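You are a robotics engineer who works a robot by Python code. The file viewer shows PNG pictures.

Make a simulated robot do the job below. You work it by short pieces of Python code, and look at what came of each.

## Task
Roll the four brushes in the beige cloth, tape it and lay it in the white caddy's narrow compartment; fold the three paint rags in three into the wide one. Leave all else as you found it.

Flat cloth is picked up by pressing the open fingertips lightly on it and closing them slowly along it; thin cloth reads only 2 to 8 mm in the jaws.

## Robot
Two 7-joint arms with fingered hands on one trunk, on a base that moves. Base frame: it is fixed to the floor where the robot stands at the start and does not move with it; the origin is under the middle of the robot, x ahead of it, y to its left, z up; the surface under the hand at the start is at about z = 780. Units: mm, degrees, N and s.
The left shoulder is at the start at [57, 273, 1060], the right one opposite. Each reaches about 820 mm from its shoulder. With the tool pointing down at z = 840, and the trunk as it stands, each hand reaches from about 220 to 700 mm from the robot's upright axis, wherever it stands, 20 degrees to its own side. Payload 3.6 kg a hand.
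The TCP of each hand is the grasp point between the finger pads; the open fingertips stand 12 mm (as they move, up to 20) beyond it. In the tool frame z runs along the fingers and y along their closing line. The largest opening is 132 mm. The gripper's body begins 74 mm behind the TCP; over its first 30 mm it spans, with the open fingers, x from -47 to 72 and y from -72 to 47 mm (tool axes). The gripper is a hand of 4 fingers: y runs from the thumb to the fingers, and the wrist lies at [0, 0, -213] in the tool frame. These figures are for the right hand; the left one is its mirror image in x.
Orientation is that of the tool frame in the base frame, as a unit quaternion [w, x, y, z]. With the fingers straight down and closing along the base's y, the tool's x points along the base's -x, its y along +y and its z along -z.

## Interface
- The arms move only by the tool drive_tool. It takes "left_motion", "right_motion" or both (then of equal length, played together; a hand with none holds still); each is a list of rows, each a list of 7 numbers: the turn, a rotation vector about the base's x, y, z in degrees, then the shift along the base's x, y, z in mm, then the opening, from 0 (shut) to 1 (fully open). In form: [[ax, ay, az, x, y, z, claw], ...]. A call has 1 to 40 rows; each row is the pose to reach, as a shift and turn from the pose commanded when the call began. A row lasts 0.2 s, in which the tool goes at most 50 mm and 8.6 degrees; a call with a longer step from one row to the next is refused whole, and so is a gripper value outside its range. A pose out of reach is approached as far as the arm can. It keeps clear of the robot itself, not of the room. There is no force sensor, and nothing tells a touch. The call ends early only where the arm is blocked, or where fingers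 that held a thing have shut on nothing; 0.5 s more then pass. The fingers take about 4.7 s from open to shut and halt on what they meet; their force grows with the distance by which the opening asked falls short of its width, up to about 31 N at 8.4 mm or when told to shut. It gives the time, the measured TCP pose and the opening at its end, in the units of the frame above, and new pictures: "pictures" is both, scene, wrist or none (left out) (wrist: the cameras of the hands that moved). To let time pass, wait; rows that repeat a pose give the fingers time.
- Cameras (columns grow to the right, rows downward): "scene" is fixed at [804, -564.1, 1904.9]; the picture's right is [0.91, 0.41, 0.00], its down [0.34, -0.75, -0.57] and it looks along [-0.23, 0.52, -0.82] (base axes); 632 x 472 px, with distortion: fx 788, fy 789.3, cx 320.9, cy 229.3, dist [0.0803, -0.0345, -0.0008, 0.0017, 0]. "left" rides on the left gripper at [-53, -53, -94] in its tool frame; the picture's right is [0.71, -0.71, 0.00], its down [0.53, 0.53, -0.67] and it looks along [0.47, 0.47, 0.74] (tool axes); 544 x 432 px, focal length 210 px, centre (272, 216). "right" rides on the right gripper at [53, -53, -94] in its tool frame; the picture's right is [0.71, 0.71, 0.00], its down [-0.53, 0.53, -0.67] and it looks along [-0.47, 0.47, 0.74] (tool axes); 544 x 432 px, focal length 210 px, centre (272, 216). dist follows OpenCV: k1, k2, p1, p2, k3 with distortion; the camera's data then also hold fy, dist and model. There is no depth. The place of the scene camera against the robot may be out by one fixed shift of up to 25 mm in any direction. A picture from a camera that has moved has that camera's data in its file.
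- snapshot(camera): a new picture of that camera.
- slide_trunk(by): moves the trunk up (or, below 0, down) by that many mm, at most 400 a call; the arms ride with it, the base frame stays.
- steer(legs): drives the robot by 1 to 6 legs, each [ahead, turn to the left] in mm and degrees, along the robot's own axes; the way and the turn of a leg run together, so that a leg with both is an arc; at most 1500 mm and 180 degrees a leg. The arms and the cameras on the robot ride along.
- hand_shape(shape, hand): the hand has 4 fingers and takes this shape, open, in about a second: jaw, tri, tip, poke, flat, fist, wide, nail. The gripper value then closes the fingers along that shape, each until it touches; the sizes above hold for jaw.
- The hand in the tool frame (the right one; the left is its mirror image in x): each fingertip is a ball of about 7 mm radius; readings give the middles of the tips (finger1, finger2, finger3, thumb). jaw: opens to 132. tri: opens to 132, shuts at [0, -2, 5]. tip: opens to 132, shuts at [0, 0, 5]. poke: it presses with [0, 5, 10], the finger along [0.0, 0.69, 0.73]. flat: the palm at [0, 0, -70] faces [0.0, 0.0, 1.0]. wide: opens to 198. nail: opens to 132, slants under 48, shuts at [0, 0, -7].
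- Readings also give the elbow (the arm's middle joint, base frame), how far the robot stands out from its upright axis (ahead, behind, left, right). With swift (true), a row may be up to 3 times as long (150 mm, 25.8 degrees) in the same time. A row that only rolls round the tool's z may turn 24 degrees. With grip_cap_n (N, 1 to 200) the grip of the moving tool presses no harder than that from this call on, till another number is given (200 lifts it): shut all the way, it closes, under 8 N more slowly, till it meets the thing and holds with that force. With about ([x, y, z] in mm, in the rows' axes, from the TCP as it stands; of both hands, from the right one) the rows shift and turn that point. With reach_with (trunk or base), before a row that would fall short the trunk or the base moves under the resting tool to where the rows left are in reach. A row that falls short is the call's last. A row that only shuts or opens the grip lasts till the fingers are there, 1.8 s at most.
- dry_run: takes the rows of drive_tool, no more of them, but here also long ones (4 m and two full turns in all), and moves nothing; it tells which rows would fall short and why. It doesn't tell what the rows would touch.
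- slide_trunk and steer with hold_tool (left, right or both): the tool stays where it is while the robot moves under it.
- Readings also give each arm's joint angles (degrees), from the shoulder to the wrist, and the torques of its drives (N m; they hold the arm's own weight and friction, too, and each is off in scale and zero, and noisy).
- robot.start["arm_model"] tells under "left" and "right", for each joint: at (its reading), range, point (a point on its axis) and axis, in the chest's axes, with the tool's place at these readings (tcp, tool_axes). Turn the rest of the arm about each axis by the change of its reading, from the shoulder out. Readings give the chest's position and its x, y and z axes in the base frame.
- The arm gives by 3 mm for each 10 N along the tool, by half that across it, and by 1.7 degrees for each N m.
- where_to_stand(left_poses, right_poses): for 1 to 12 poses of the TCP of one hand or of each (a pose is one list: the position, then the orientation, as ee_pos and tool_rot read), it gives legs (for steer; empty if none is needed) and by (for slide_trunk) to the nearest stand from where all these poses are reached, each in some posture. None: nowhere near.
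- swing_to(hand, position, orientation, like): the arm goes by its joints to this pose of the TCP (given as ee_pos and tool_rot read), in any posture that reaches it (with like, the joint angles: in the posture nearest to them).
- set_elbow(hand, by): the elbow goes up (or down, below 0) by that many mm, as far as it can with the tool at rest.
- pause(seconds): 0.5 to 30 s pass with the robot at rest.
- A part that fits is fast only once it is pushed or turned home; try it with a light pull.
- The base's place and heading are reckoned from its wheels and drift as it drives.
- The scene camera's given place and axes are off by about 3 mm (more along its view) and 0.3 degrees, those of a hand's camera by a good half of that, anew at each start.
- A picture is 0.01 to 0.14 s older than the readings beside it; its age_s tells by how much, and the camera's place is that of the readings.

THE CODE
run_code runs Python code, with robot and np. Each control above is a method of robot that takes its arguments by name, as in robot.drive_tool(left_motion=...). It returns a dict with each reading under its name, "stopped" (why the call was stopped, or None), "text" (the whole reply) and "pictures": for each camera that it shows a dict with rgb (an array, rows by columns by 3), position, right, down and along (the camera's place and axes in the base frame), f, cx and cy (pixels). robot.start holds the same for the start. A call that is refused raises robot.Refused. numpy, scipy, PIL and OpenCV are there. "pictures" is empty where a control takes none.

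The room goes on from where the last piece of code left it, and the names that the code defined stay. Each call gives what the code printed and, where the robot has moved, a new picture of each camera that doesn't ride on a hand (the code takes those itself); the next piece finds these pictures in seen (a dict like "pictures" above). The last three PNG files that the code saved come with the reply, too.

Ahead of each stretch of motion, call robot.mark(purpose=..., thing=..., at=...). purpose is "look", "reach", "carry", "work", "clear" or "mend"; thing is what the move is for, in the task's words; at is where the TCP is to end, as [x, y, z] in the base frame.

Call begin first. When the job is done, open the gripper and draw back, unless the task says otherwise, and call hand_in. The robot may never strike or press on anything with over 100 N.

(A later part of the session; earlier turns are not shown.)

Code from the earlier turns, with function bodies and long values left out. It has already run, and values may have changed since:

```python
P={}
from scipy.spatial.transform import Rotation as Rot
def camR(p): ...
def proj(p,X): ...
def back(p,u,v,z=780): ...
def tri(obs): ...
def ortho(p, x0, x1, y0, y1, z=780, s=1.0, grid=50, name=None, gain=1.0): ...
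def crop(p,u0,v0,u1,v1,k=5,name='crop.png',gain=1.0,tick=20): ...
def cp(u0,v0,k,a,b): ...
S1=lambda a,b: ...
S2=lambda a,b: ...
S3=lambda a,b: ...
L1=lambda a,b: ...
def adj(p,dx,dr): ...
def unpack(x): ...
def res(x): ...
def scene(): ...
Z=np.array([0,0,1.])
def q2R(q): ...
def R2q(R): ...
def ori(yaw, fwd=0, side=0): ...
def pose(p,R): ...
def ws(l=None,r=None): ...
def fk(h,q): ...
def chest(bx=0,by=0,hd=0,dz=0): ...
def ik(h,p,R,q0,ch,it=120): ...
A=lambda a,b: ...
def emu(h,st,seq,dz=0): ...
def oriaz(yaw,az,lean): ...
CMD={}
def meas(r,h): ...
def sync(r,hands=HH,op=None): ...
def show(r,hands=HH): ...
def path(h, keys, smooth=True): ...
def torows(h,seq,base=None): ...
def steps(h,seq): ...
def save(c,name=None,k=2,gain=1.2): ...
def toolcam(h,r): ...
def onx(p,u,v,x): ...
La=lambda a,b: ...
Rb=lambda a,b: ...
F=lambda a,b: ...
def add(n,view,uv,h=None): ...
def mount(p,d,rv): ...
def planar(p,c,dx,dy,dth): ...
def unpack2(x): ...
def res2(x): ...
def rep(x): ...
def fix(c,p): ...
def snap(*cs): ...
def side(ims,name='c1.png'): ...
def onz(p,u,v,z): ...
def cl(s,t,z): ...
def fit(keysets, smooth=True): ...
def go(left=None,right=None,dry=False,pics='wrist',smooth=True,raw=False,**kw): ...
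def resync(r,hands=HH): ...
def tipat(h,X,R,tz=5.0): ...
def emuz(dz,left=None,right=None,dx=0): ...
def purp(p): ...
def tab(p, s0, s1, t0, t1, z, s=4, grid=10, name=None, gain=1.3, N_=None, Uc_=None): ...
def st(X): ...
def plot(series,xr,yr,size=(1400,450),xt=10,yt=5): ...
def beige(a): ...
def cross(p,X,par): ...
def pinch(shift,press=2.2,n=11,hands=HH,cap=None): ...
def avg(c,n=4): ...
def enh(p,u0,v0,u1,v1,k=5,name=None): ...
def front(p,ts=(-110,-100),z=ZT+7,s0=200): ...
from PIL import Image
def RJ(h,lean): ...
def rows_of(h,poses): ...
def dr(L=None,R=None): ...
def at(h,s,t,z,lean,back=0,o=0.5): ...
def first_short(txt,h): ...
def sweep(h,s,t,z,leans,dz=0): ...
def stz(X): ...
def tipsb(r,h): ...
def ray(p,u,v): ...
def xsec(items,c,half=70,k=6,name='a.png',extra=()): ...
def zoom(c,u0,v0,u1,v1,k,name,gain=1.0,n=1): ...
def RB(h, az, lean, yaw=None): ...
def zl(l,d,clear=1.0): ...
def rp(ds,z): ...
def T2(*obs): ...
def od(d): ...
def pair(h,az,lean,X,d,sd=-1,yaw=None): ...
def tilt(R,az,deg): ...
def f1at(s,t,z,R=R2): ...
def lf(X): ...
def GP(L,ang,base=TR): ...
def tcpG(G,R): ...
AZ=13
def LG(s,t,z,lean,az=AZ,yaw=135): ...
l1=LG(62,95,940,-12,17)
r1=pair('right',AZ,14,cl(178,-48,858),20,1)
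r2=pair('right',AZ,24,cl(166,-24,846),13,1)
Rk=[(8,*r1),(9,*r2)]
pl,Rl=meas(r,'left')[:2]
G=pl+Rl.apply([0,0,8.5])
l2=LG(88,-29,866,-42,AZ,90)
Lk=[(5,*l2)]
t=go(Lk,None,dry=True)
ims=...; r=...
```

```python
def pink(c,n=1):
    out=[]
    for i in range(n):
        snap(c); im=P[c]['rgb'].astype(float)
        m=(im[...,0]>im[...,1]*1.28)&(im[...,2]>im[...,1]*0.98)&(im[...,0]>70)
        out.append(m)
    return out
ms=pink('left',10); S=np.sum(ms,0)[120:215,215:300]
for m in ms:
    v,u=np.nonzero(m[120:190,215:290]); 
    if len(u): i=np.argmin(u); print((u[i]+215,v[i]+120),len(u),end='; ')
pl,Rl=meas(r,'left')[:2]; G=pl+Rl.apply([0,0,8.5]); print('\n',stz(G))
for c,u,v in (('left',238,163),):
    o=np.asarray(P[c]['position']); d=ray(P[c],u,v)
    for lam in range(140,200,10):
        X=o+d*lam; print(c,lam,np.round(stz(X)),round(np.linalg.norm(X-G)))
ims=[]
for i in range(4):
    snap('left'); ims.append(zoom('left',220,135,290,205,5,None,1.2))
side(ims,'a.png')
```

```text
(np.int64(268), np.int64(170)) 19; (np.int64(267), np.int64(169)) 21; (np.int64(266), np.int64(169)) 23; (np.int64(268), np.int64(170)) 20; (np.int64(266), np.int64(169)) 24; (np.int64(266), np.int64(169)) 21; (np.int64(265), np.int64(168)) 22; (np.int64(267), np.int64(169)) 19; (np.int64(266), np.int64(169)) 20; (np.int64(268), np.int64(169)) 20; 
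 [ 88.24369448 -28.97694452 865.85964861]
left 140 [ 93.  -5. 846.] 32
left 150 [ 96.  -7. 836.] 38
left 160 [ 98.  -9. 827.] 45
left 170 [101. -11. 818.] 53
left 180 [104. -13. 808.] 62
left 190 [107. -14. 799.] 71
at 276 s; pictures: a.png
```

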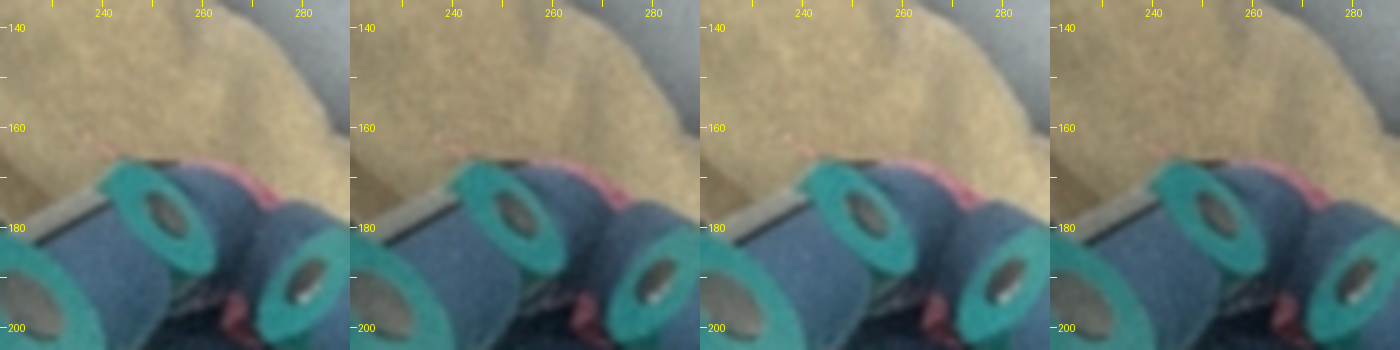

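```python
Lk=[(3,*LG(105,-27,864,-42,AZ,90)),(3,*LG(100,-28,851,-42,AZ,90)),(4,*LG(84,-30,836,-43,AZ,90)),(4,*LG(70,-32,823,-43,AZ,90))]
robot.mark(purpose='work',thing='tape',at=[float(x) for x in Lk[-1][1]])
t=go(Lk,None,dry=True)
if t.startswith('every'):
    r=go(Lk,None,pics='none')
    snap()
    zoom('left',180,50,380,250,5,'left.png',1.1)
    Image.fromarray(np.clip(P['right']['rgb']*1.4,0,255).astype('uint8')).resize((1088,864),Image.LANCZOS).save('right.png')
    tab(P['left'],50,170,-80,40,802,s=6,grid=10,name='a.png',gain=1.1)
```

```text
14 rows {'left': (np.float64(8.6), np.float64(0.3))}
every row is in reach
left fingertips at the last pose, as now bent (base frame): [[484.0, -4.0, 823.0], [482.0, -14.0, 816.0], [489.0, -19.0, 822.0], [489.0, -12.0, 827.0]]
t 279.7 stopped None
left pos [481.  -13.8 829.6] d [-0.5  0.2  0.4] rot err [-0.1  0.2 -0.2] w 0.0 q [ 151.    9. -101.  111.  -92.   68.  136.] tq [9.04, 7.79, 2.24, -2.68, -0.28, 0.41, 0.15]
   tips [[-8.7, 0.4, 7.2], [0.0, 7.4, 10.5], [7.2, 0.6, 9.7], [0.2, -4.1, 6.9]]
at 280 s; pictures: scene, left.png, right.png, a.png
```

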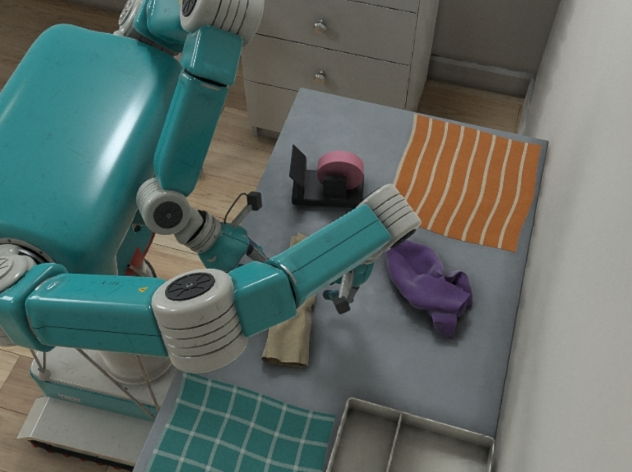

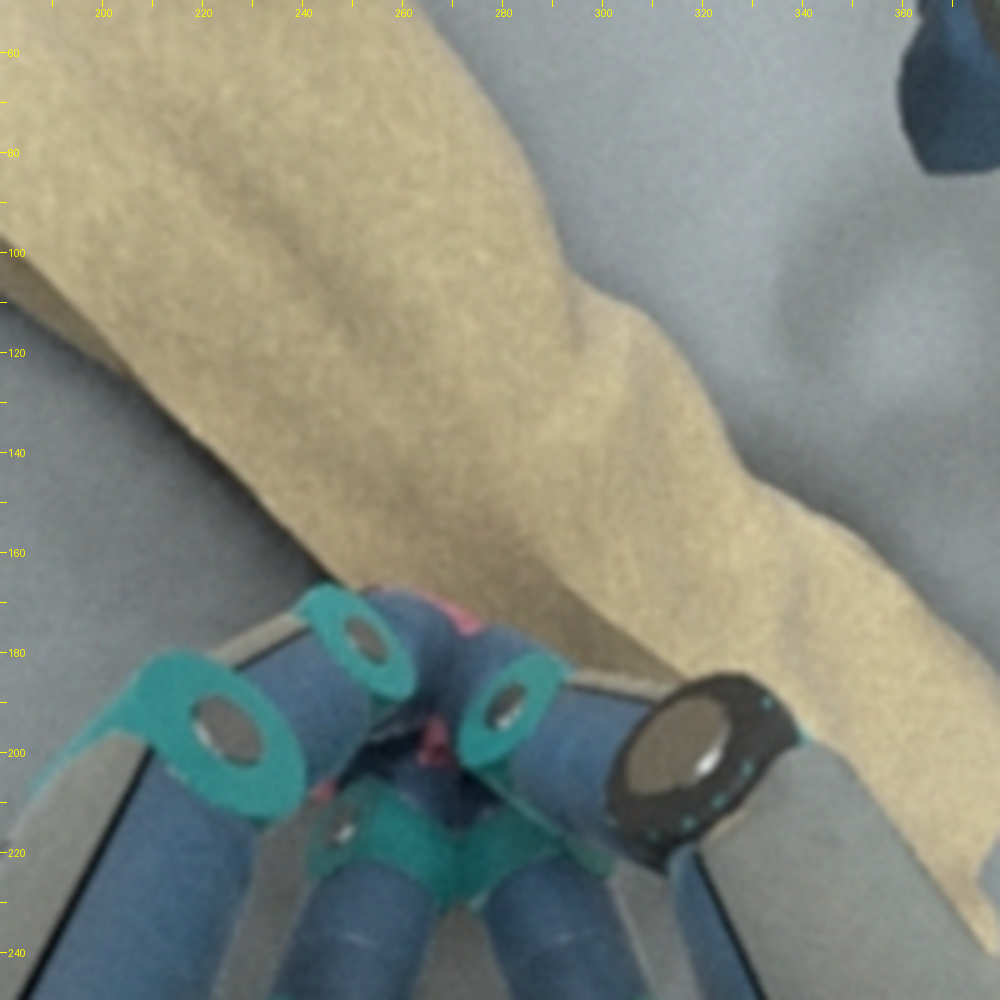

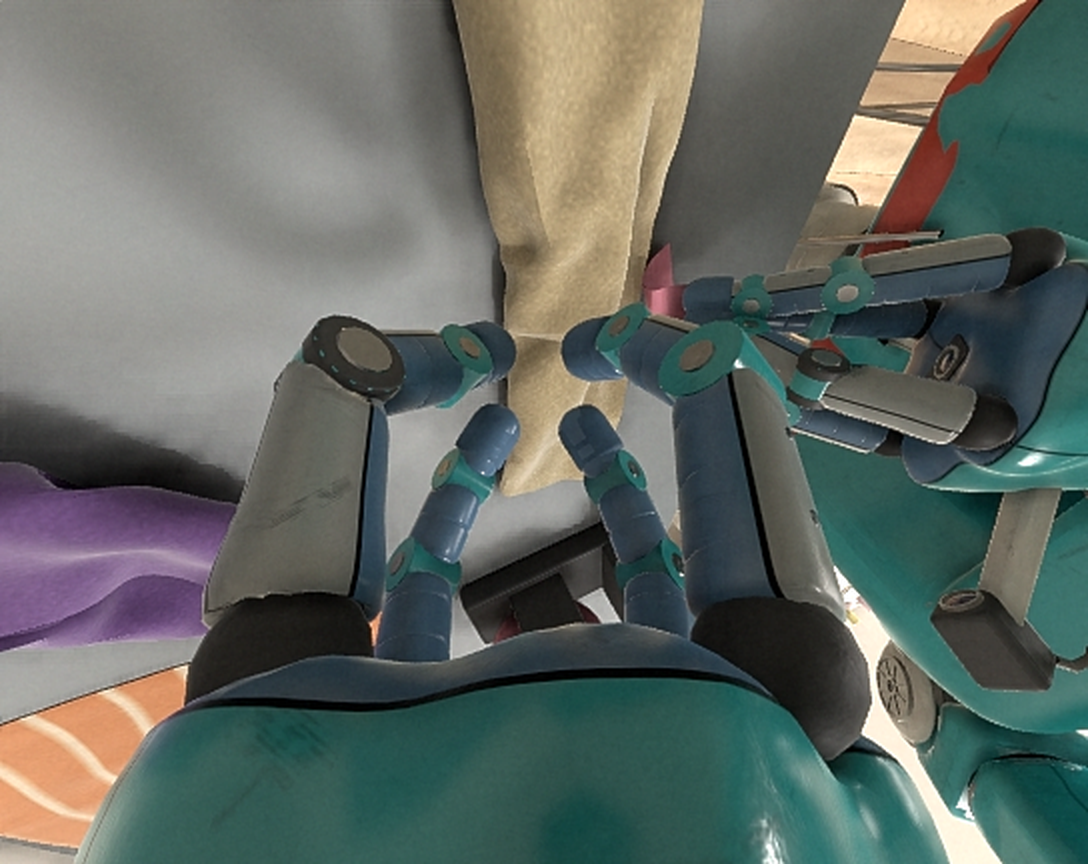

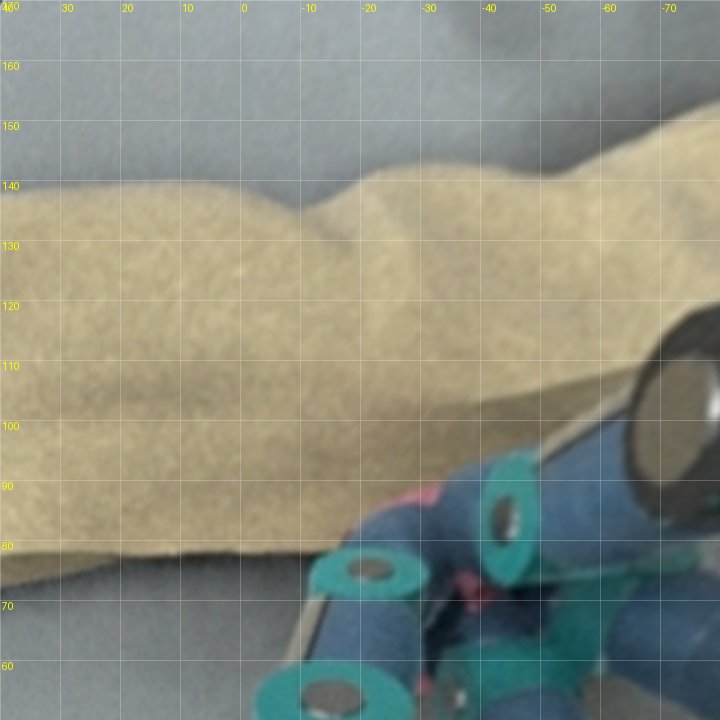

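```python
snap()
zoom('right',295,100,395,185,10,'a.png',1.8)
pl,Rl=meas(r,'left')[:2]; G=pl+Rl.apply([0,0,8.5]); print(stz(G))
T2(('right',334,122),('left',243,208))
for c,u,v in (('right',334,122),('right',322,135),('left',243,208)):
    o=np.asarray(P[c]['position']); d=ray(P[c],u,v)
    print([ (np.round(stz(o+d*lam)).tolist(),round(np.linalg.norm(o+d*lam-G))) for lam in range(150,230,15)])
```

```text
[ 69.52394333 -31.77353172 823.36284681]
[ 59.1 -41.  774.8] [1.4 1.4]
[([107.0, -60.0, 831.0], 48), ([98.0, -56.0, 820.0], 37), ([88.0, -53.0, 809.0], 31), ([78.0, -49.0, 798.0], 32), ([69.0, -46.0, 787.0], 39), ([59.0, -42.0, 776.0], 50)]
[([113.0, -51.0, 829.0], 48), ([104.0, -47.0, 818.0], 38), ([95.0, -43.0, 807.0], 32), ([85.0, -38.0, 796.0], 32), ([76.0, -34.0, 785.0], 39), ([67.0, -30.0, 774.0], 50)]
[([56.0, -32.0, 795.0], 31), ([59.0, -37.0, 781.0], 44), ([61.0, -43.0, 767.0], 58), ([63.0, -48.0, 753.0], 72), ([66.0, -53.0, 739.0], 87), ([68.0, -58.0, 725.0], 101)]
at 280 s; pictures: a.png
```

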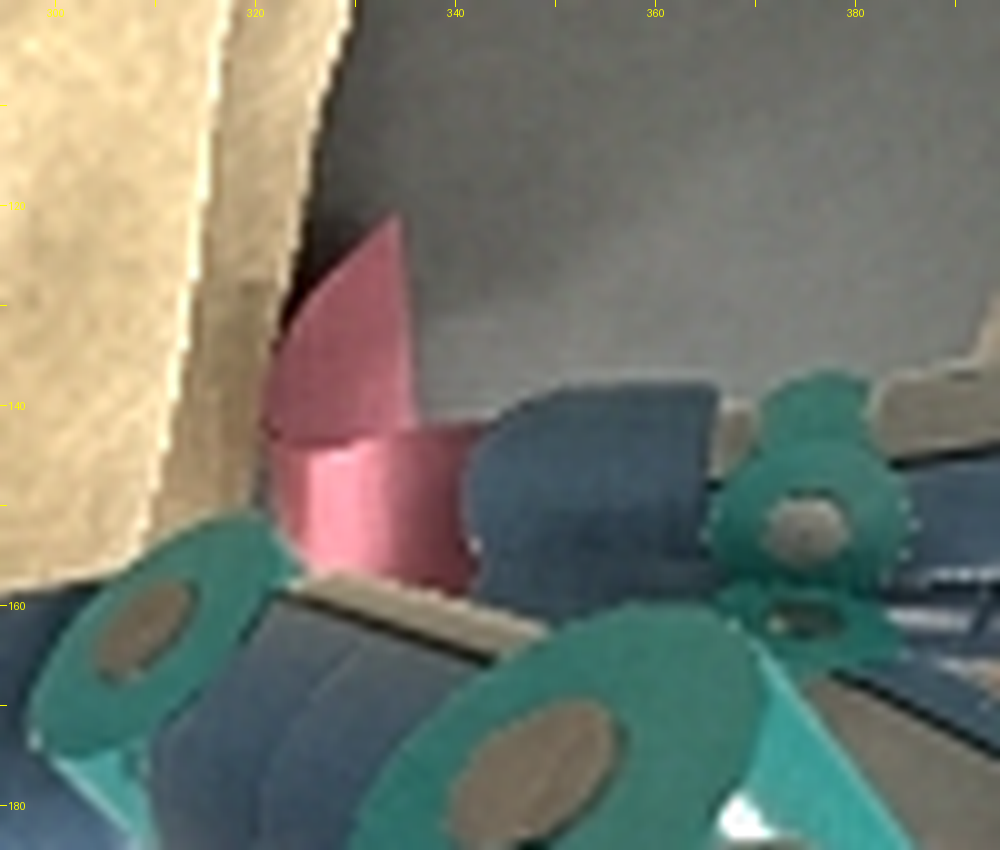

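```python
Lk=[(4,*LG(84,-30,872,-42,AZ,90)),(5,*LG(141,-22,868,-42,AZ,90)),(3,*LG(139,-22,846,-43,AZ,90)),(4,*LG(113,-25,837,-43,AZ,90)),(4,*LG(90,-28,829,-43,AZ,90))]
ra=(cl(215,-95,872),RB('right',AZ,14),0.45); rb=(cl(178,-84,862),RB('right',AZ,10),0.5)
Rk=[(6,*ra),(8,None,None,None),(6,*rb)]
robot.mark(purpose='mend',thing='tape',at=[float(x) for x in Lk[-1][1]])
t=go(Lk,Rk,dry=True)
if t.startswith('every'):
    r=go(Lk,Rk,pics='none')
    snap()
    zoom('left',180,50,380,250,5,'left.png',1.1)
    Image.fromarray(np.clip(P['right']['rgb']*1.4,0,255).astype('uint8')).resize((1088,864),Image.LANCZOS).save('right.png')
    tab(P['left'],50,170,-80,40,802,s=6,grid=10,name='a.png',gain=1.1)
```

```text
20 rows {'left': (np.float64(17.9), np.float64(0.3)), 'right': (np.float64(22.2), np.float64(1.7))}
every row is in reach
left fingertips at the last pose, as now bent (base frame): [[504.0, 2.0, 829.0], [501.0, -8.0, 822.0], [509.0, -13.0, 828.0], [508.0, -6.0, 833.0]]
right fingertips at the last pose, as now bent (base frame): [[590.0, -68.0, 860.0], [585.0, -43.0, 860.0], [609.0, -37.0, 855.0], [615.0, -62.0, 855.0]]
t 284.2 stopped None
left pos [500.6  -7.7 835.1] d [-0.3  0.1 -0.1] rot err [-0.1 -0.  -0.2] w 0.0 q [ 150.   10. -102.  110.  -92.   68.  133.] tq [8.91, 8.19, 2.39, -2.93, -0.14, 0.28, 0.15]
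   tips [[-8.7, 0.4, 7.2], [0.0, 7.4, 10.5], [7.2, 0.6, 9.7], [0.2, -4.1, 6.9]]
right pos [600.4 -52.5 862.1] d [ 0.1 -0.2  0.1] rot err [ 0.1  0.1 -0.1] w 65.5 q [ 124.   50. -101.   90.  128.  -84.  -81.] tq [16.74, 4.11, 3.6, -2.37, 0.16, -0.09, 0.04]
   tips [[39.7, 0.0, 5.1], [0.2, 39.5, 5.2], [-39.1, 0.6, 5.1], [0.0, -39.0, 5.5]]
at 284 s; pictures: scene, left.png, right.png, a.png
```

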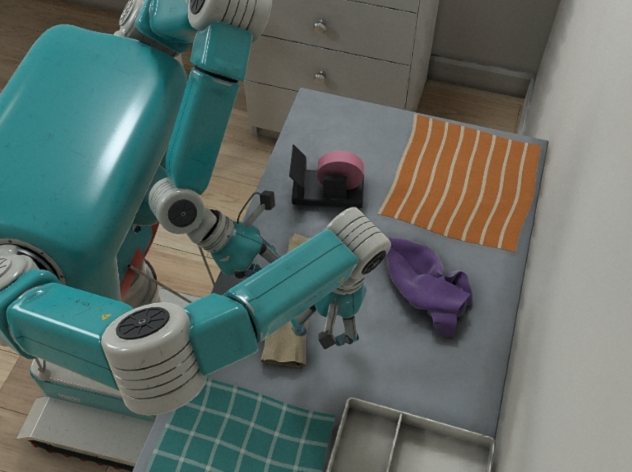

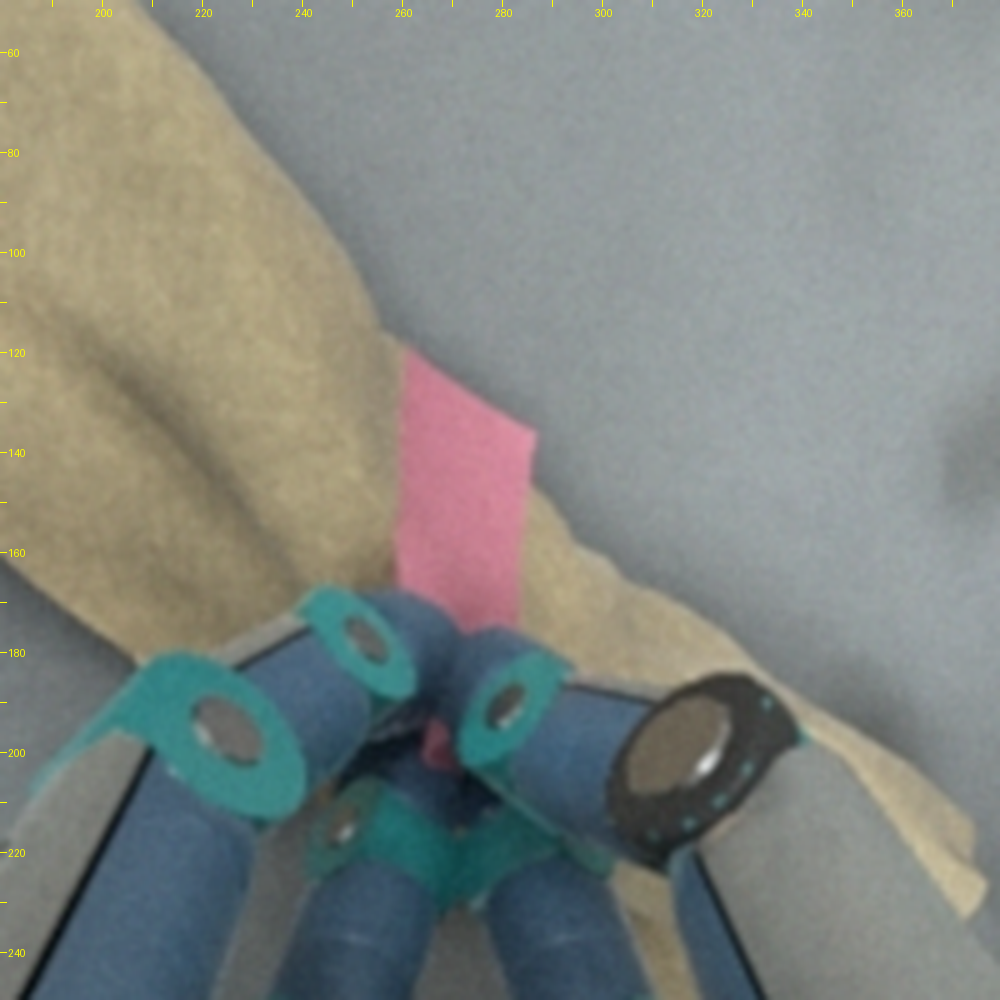

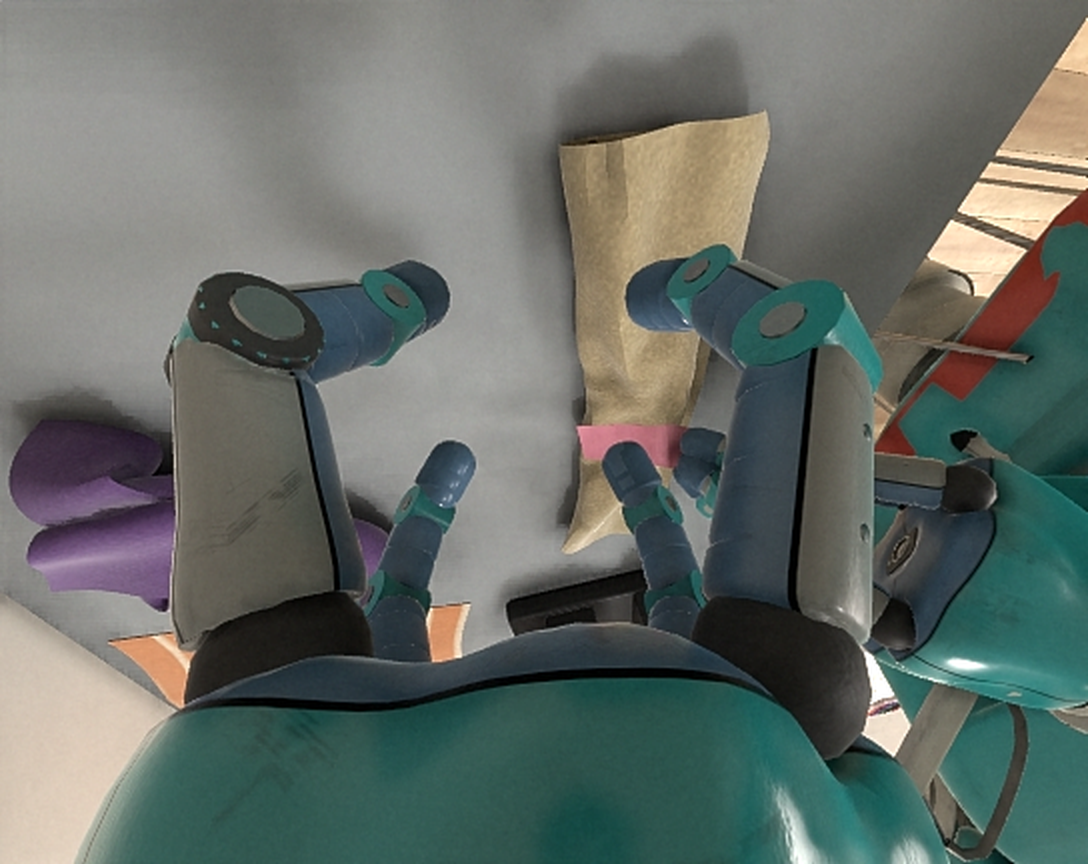

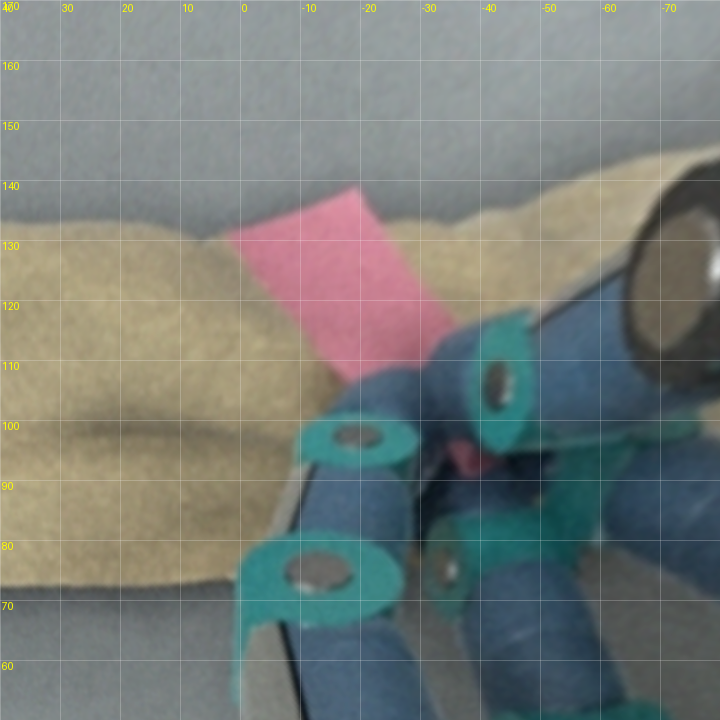

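```python
def CLU(s,t,zb,azl,lean,d=9,az=AZ):
    # right hand as a blunt pad; zb = height of its lowest tip's underside, wrist leaning toward azimuth azl
    a=np.radians(azl); R=Rot.from_rotvec(np.array([-np.sin(a),np.cos(a),0])*np.radians(lean))*RB('right',az,0)
    rr=d*2**.5; tips=R.apply([[rr,0,5],[0,rr,5],[-rr,0,5],[0,-rr,5]])
    p=cl(s,t,0)-R.apply([0,0,5]); p[2]=zb+7-tips[:,2].min()
    return (p,R,max(od(d),0.0))
k1=CLU(135,-60,835,-35,14,12); k2=CLU(120,-53,803,-35,14,9)
robot.mark(purpose='mend',thing='rolled beige cloth',at=[float(x) for x in k2[0]])
Rk=[(8,*k1),(5,*k2)]
t=go(None,Rk,dry=True)
if t.startswith('every'):
    r=go(None,Rk,pics='none',grip_cap_n=10)
    snap()
    zoom('left',180,50,380,250,5,'left.png',1.1)
    Image.fromarray(np.clip(P['right']['rgb']*1.4,0,255).astype('uint8')).resize((1088,864),Image.LANCZOS).save('right.png')
```

```text
13 rows {'right': (np.float64(8.9), np.float64(1.3))}
every row is in reach
right fingertips at the last pose, as now bent (base frame): [[519.0, -61.0, 813.0], [507.0, -8.0, 823.0], [560.0, 5.0, 814.0], [572.0, -48.0, 804.0]]
t 287.4 stopped None
right pos [540.2 -28.9 818.6] d [ 0.  -0.2  0.7] rot err [-0.2 -0.  -0.2] w 15.2 q [ 121.   54. -101.  107.  127.  -66.  -73.] tq [14.4, 3.25, 3.04, -1.43, 0.02, 0.11, 0.1]
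   tips [[7.9, -0.7, 1.4], [0.0, 8.0, 2.4], [-6.8, 0.1, 2.6], [0.4, -9.7, 2.5]]
at 288 s; pictures: scene, left.png, right.png
```

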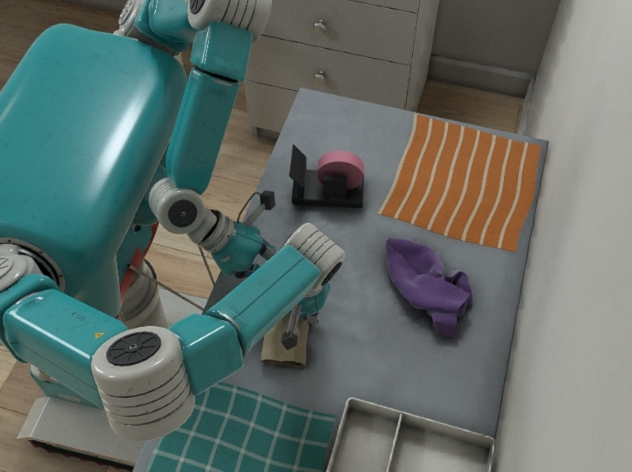

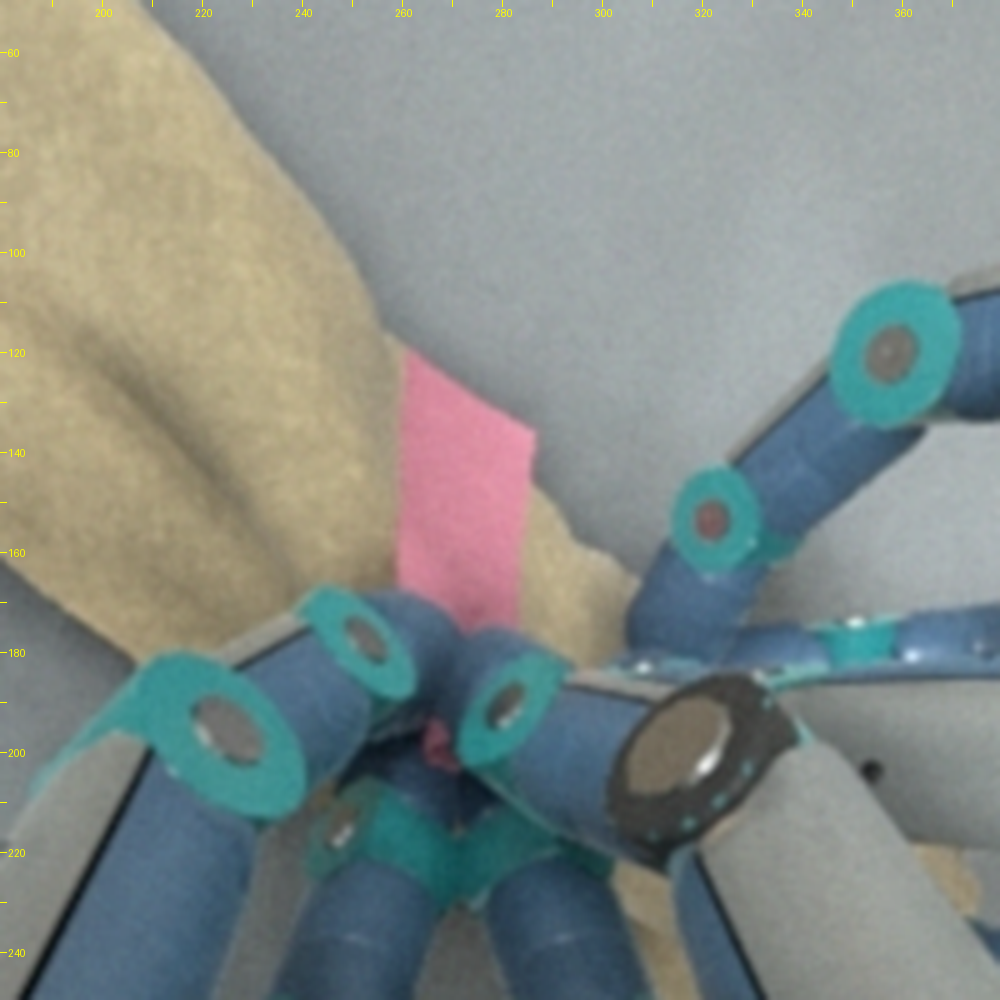

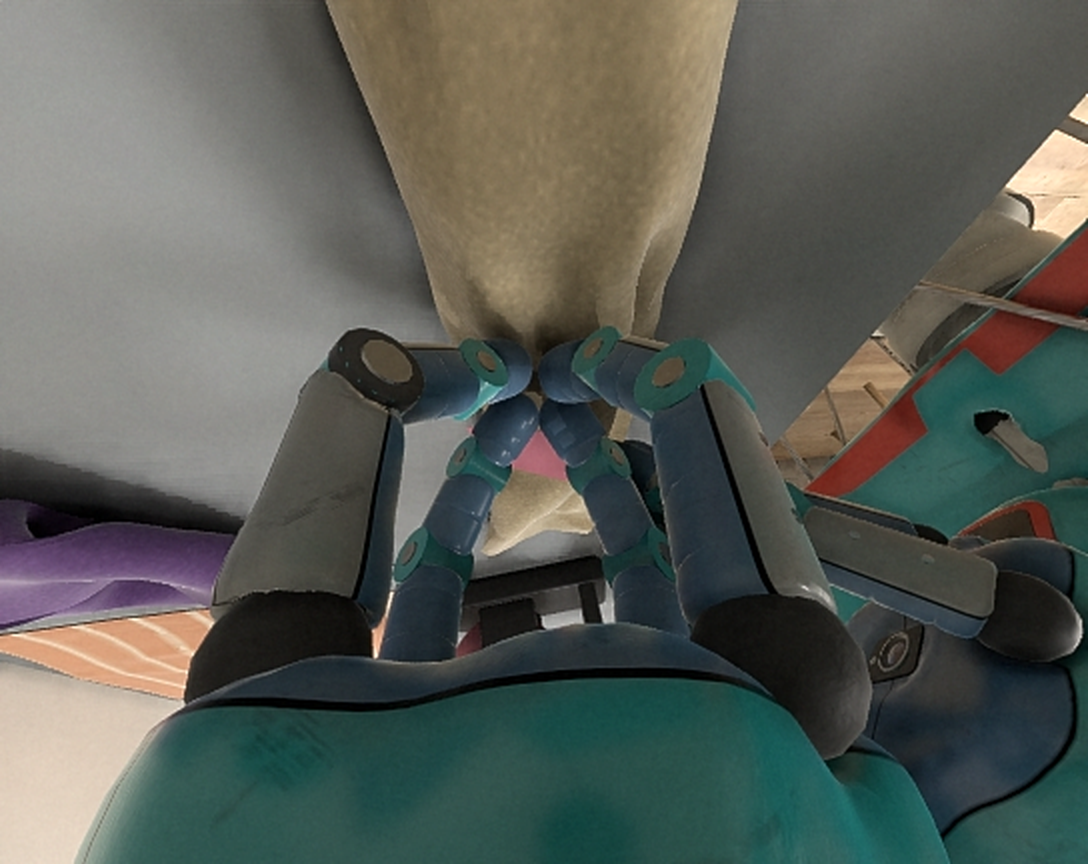

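```python
r=go(None,[(3,CMD['right'][0]-Z*4,None,None)],pics='none')
dz=r['right_ee_pos'][2]-CMD['right'][0][2]
if dz<1.0: r=go(None,[(3,CMD['right'][0]-Z*3,None,None)],pics='none')
snap('left'); i1=tab(P['left'],50,170,-70,40,806,s=5,grid=10,name='a.png',gain=1.1); i1=Image.open('a.png').copy()
r=go([(5,*LG(77,-26,826,-43,AZ-4,90))],None,pics='none'); show(r,('right',))
snap(); tab(P['left'],50,170,-70,40,806,s=5,grid=10,name='a.png',gain=1.1); side([i1,Image.open('a.png').copy()],'a.png')
Image.fromarray(np.clip(P['right']['rgb']*1.4,0,255).astype('uint8')).resize((1088,864),Image.LANCZOS).save('right.png')
```

```text
t 289.0 stopped None
right pos [540.3 -29.  815.9] d [ 0.1 -0.3  2. ] rot err [-0.2 -0.  -0.2] w 11.7 q [ 120.   54. -101.  107.  127.  -66.  -73.] tq [13.45, 2.53, 2.7, -1.43, -0.07, 0.02, -0.03]
   tips [[11.3, 0.3, 3.9], [0.1, 12.1, 5.0], [-12.0, 0.6, 5.4], [-0.6, -12.2, 5.2]]
t 290.8 stopped None
left pos [487.1  -6.9 832.5] d [-0.6 -0.   0.3] rot err [-0.1  0.1  0. ] w 0.0 q [ 150.   11. -102.  114.  -95.   67.  134.] tq [8.56, 7.0, 2.17, -2.71, -0.05, 0.28, 0.13]
   tips [[-8.7, 0.4, 7.2], [0.0, 7.4, 10.5], [7.2, 0.6, 9.7], [0.2, -4.1, 6.9]]
t 290.8 stopped None
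right pos [540.1 -28.6 816.3] d [-0.1  0.1  2.4] rot err [-0.2 -0.  -0.2] w 12.1 q [ 120.   54. -101.  107.  127.  -66.  -73.] tq [12.85, 3.11, 2.48, -1.03, -0.15, -0.02, -0.01]
   tips [[12.1, 0.4, 4.3], [0.1, 12.1, 5.0], [-12.0, 0.6, 5.4], [-0.6, -12.2, 5.2]]
at 291 s; pictures: scene, a.png, right.png
```

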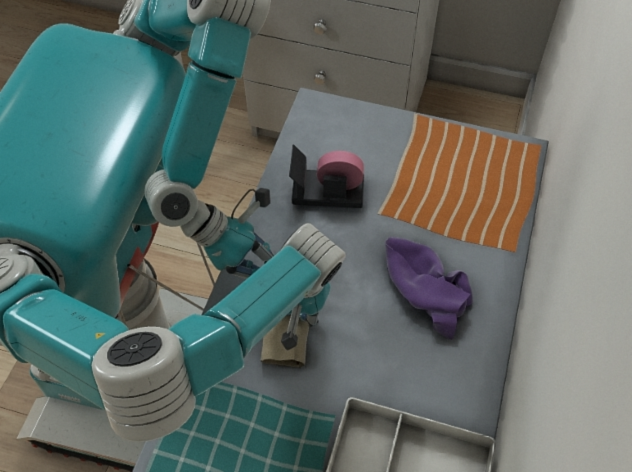

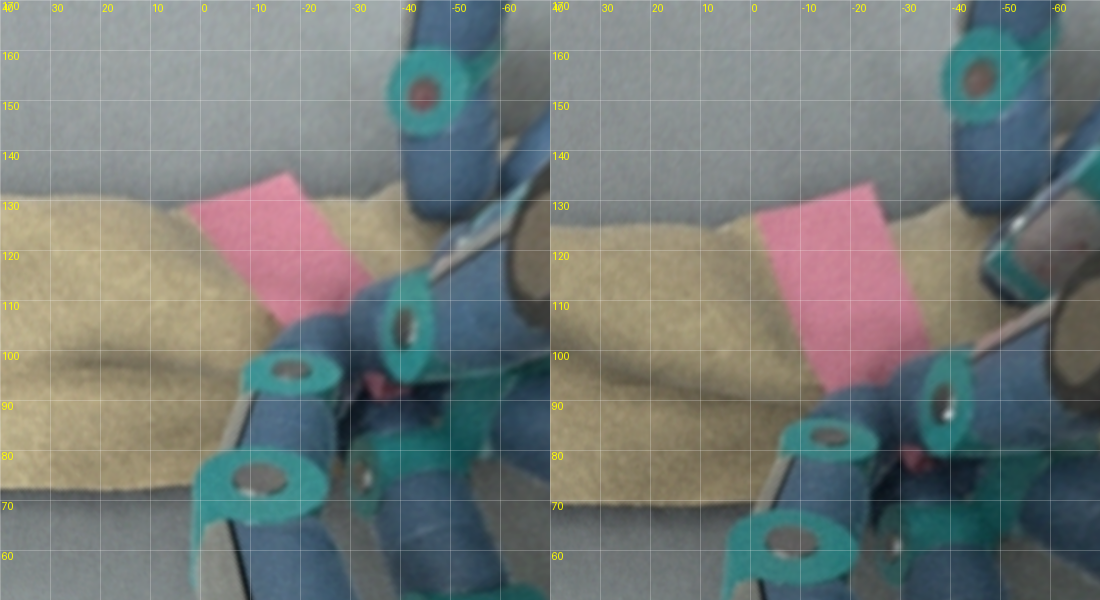

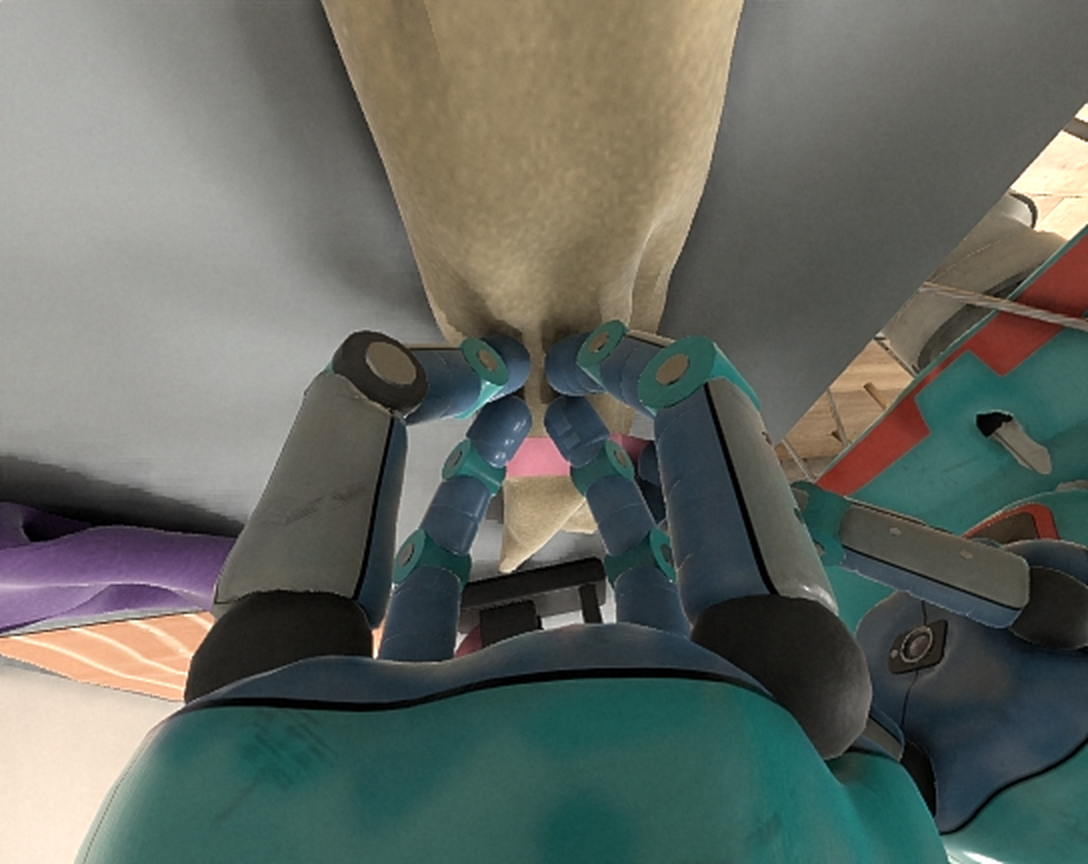

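```python
az=20
k0=(CMD['right'][0]+Z*16,CMD['right'][1],0.2)
k1=pair('right',az,10,cl(120,-18,830),21,-1); k2=pair('right',az,10,cl(116,-16,809),21,-1)
Rk=[(3,*k0),(5,*k1),(5,*k2)]
t=go(None,Rk,dry=True)
if t.startswith('every'):
    r=go(None,Rk,pics='none'); print(np.round(tipsb(r,'right'),1))
    snap()
    zoom('left',180,50,380,250,5,'left.png',1.1)
    Image.fromarray(np.clip(P['right']['rgb']*1.4,0,255).astype('uint8')).resize((1088,864),Image.LANCZOS).save('right.png')
```

```text
13 rows {'right': (np.float64(13.3), np.float64(2.6))}
every row is in reach
right fingertips at the last pose, as now bent (base frame): [[546.0, 5.0, 807.0], [540.0, 20.0, 807.0], [556.0, 26.0, 804.0], [562.0, 10.0, 804.0]]
t 294.6 stopped None
right pos [551.1  15.8 811. ] d [-0.2  0.1  0.7] rot err [ 0.1  0.1 -0. ] w 46.0 q [ 122.   38. -101.   94.  126.  -76.  -77.] tq [14.92, 4.35, 3.14, -1.27, -0.06, 0.05, 0.07]
   tips [[29.9, 0.0, 4.9], [-0.3, 29.0, 5.4], [-29.3, -0.5, 4.9], [0.2, -29.3, 5.2]]
[[120.6 -36.4 809.8]
 [111.5   4.4 809.3]
 [151.3  13.7 802.6]
 [160.5 -26.5 802.3]]
at 295 s; pictures: scene, left.png, right.png
```

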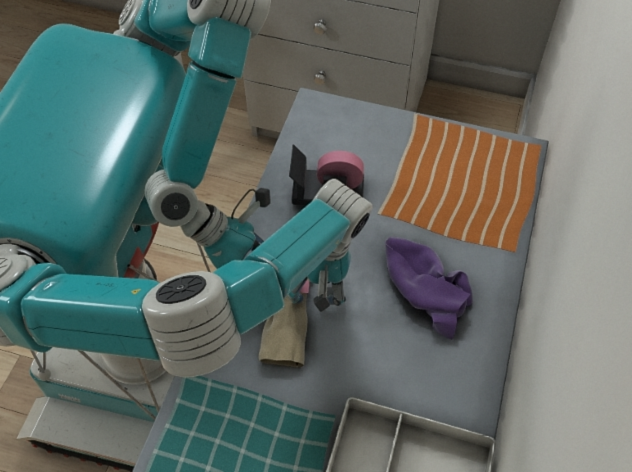

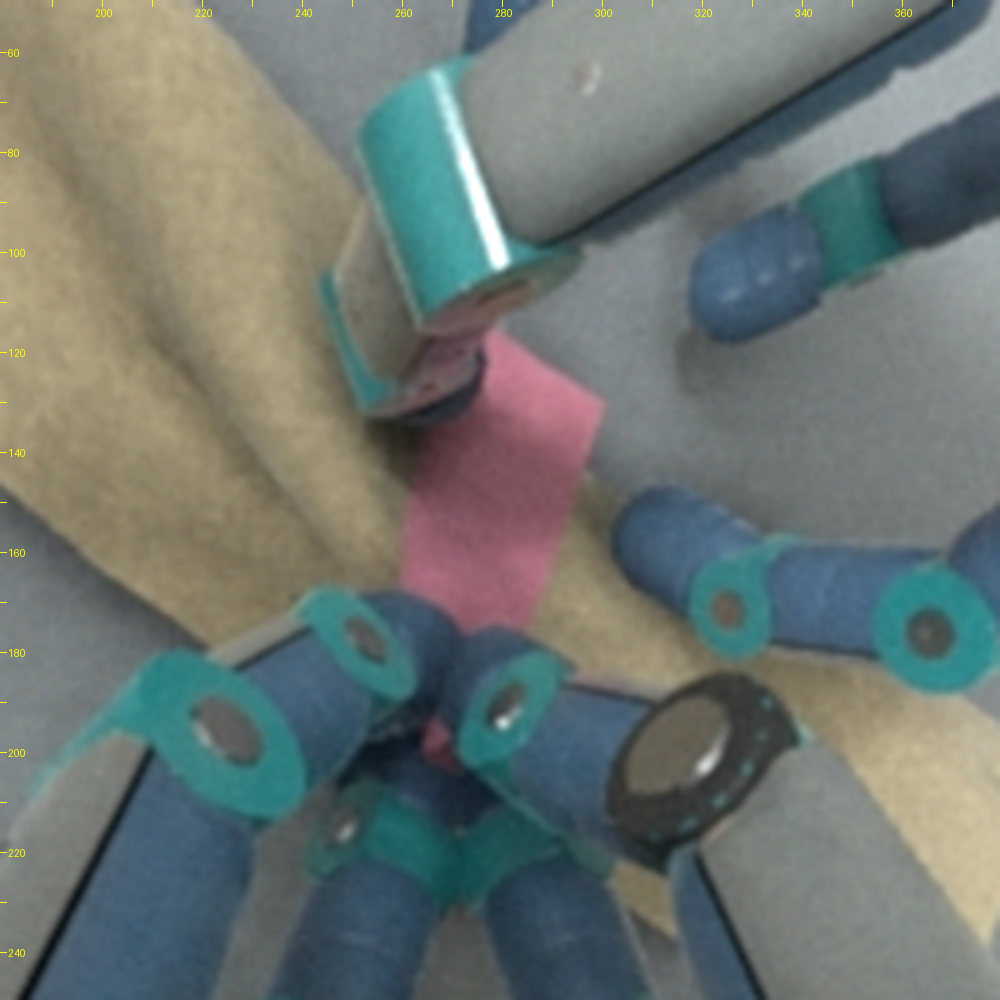

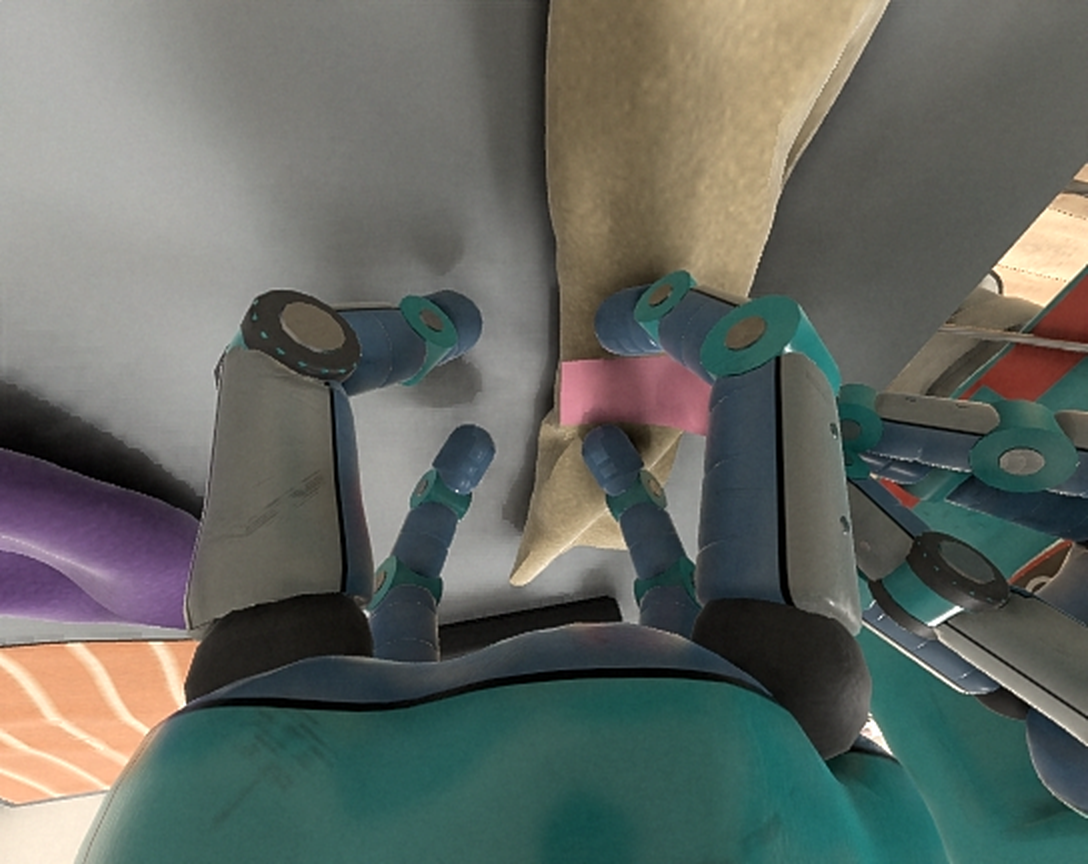

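```python
Lk=[(2,None,None,0.0),(4,*LG(87,-23,843,-42,AZ-2,90)),(5,*LG(80,-25,849,-42,AZ-2,90))]
Rk=[(2,CMD['right'][0]-Z*2,None,None),(9,None,None,None)]
t=go(Lk,Rk,dry=True)
if t.startswith('every'):
    r=go(Lk,Rk,pics='none')
    snap()
    zoom('left',180,50,380,250,5,'left.png',1.1)
    zoom('right',250,110,430,260,6,'right.png',1.6)
```

```text
11 rows {'left': (np.float64(6.8), np.float64(0.6)), 'right': (np.float64(1.3), np.float64(0.0))}
every row is in reach
left fingertips at the last pose, as now bent (base frame): [[494.0, 4.0, 849.0], [491.0, -6.0, 842.0], [498.0, -11.0, 848.0], [498.0, -4.0, 852.0]]
right fingertips at the last pose, as now bent (base frame): [[538.0, -12.0, 808.0], [525.0, 28.0, 807.0], [563.0, 42.0, 800.0], [577.0, 3.0, 800.0]]
t 297.3 stopped None
left pos [490.3  -5.6 855.5] d [-0.4  0.1  0.2] rot err [-0.2 -0.1 -0.1] w 0.0 q [ 150.   14. -100.  112.  -91.   68.  130.] tq [9.54, 7.56, 3.32, -3.55, -0.26, 0.43, 0.13]
   tips [[-8.7, 0.4, 7.2], [0.0, 7.4, 10.5], [7.2, 0.6, 9.7], [0.2, -4.1, 6.9]]
right pos [550.6  15.5 811.5] d [-0.7 -0.2  3.2] rot err [ 0.2  0.3 -0. ] w 46.0 q [ 122.   38. -101.   94.  126.  -76.  -77.] tq [14.12, 4.09, 1.88, -1.12, -0.33, 0.16, 0.07]
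   tips [[29.9, 0.0, 4.9], [-0.3, 31.3, 6.1], [-29.3, -0.5, 4.9], [0.2, -29.3, 5.2]]
at 298 s; pictures: scene, left.png, right.png
```

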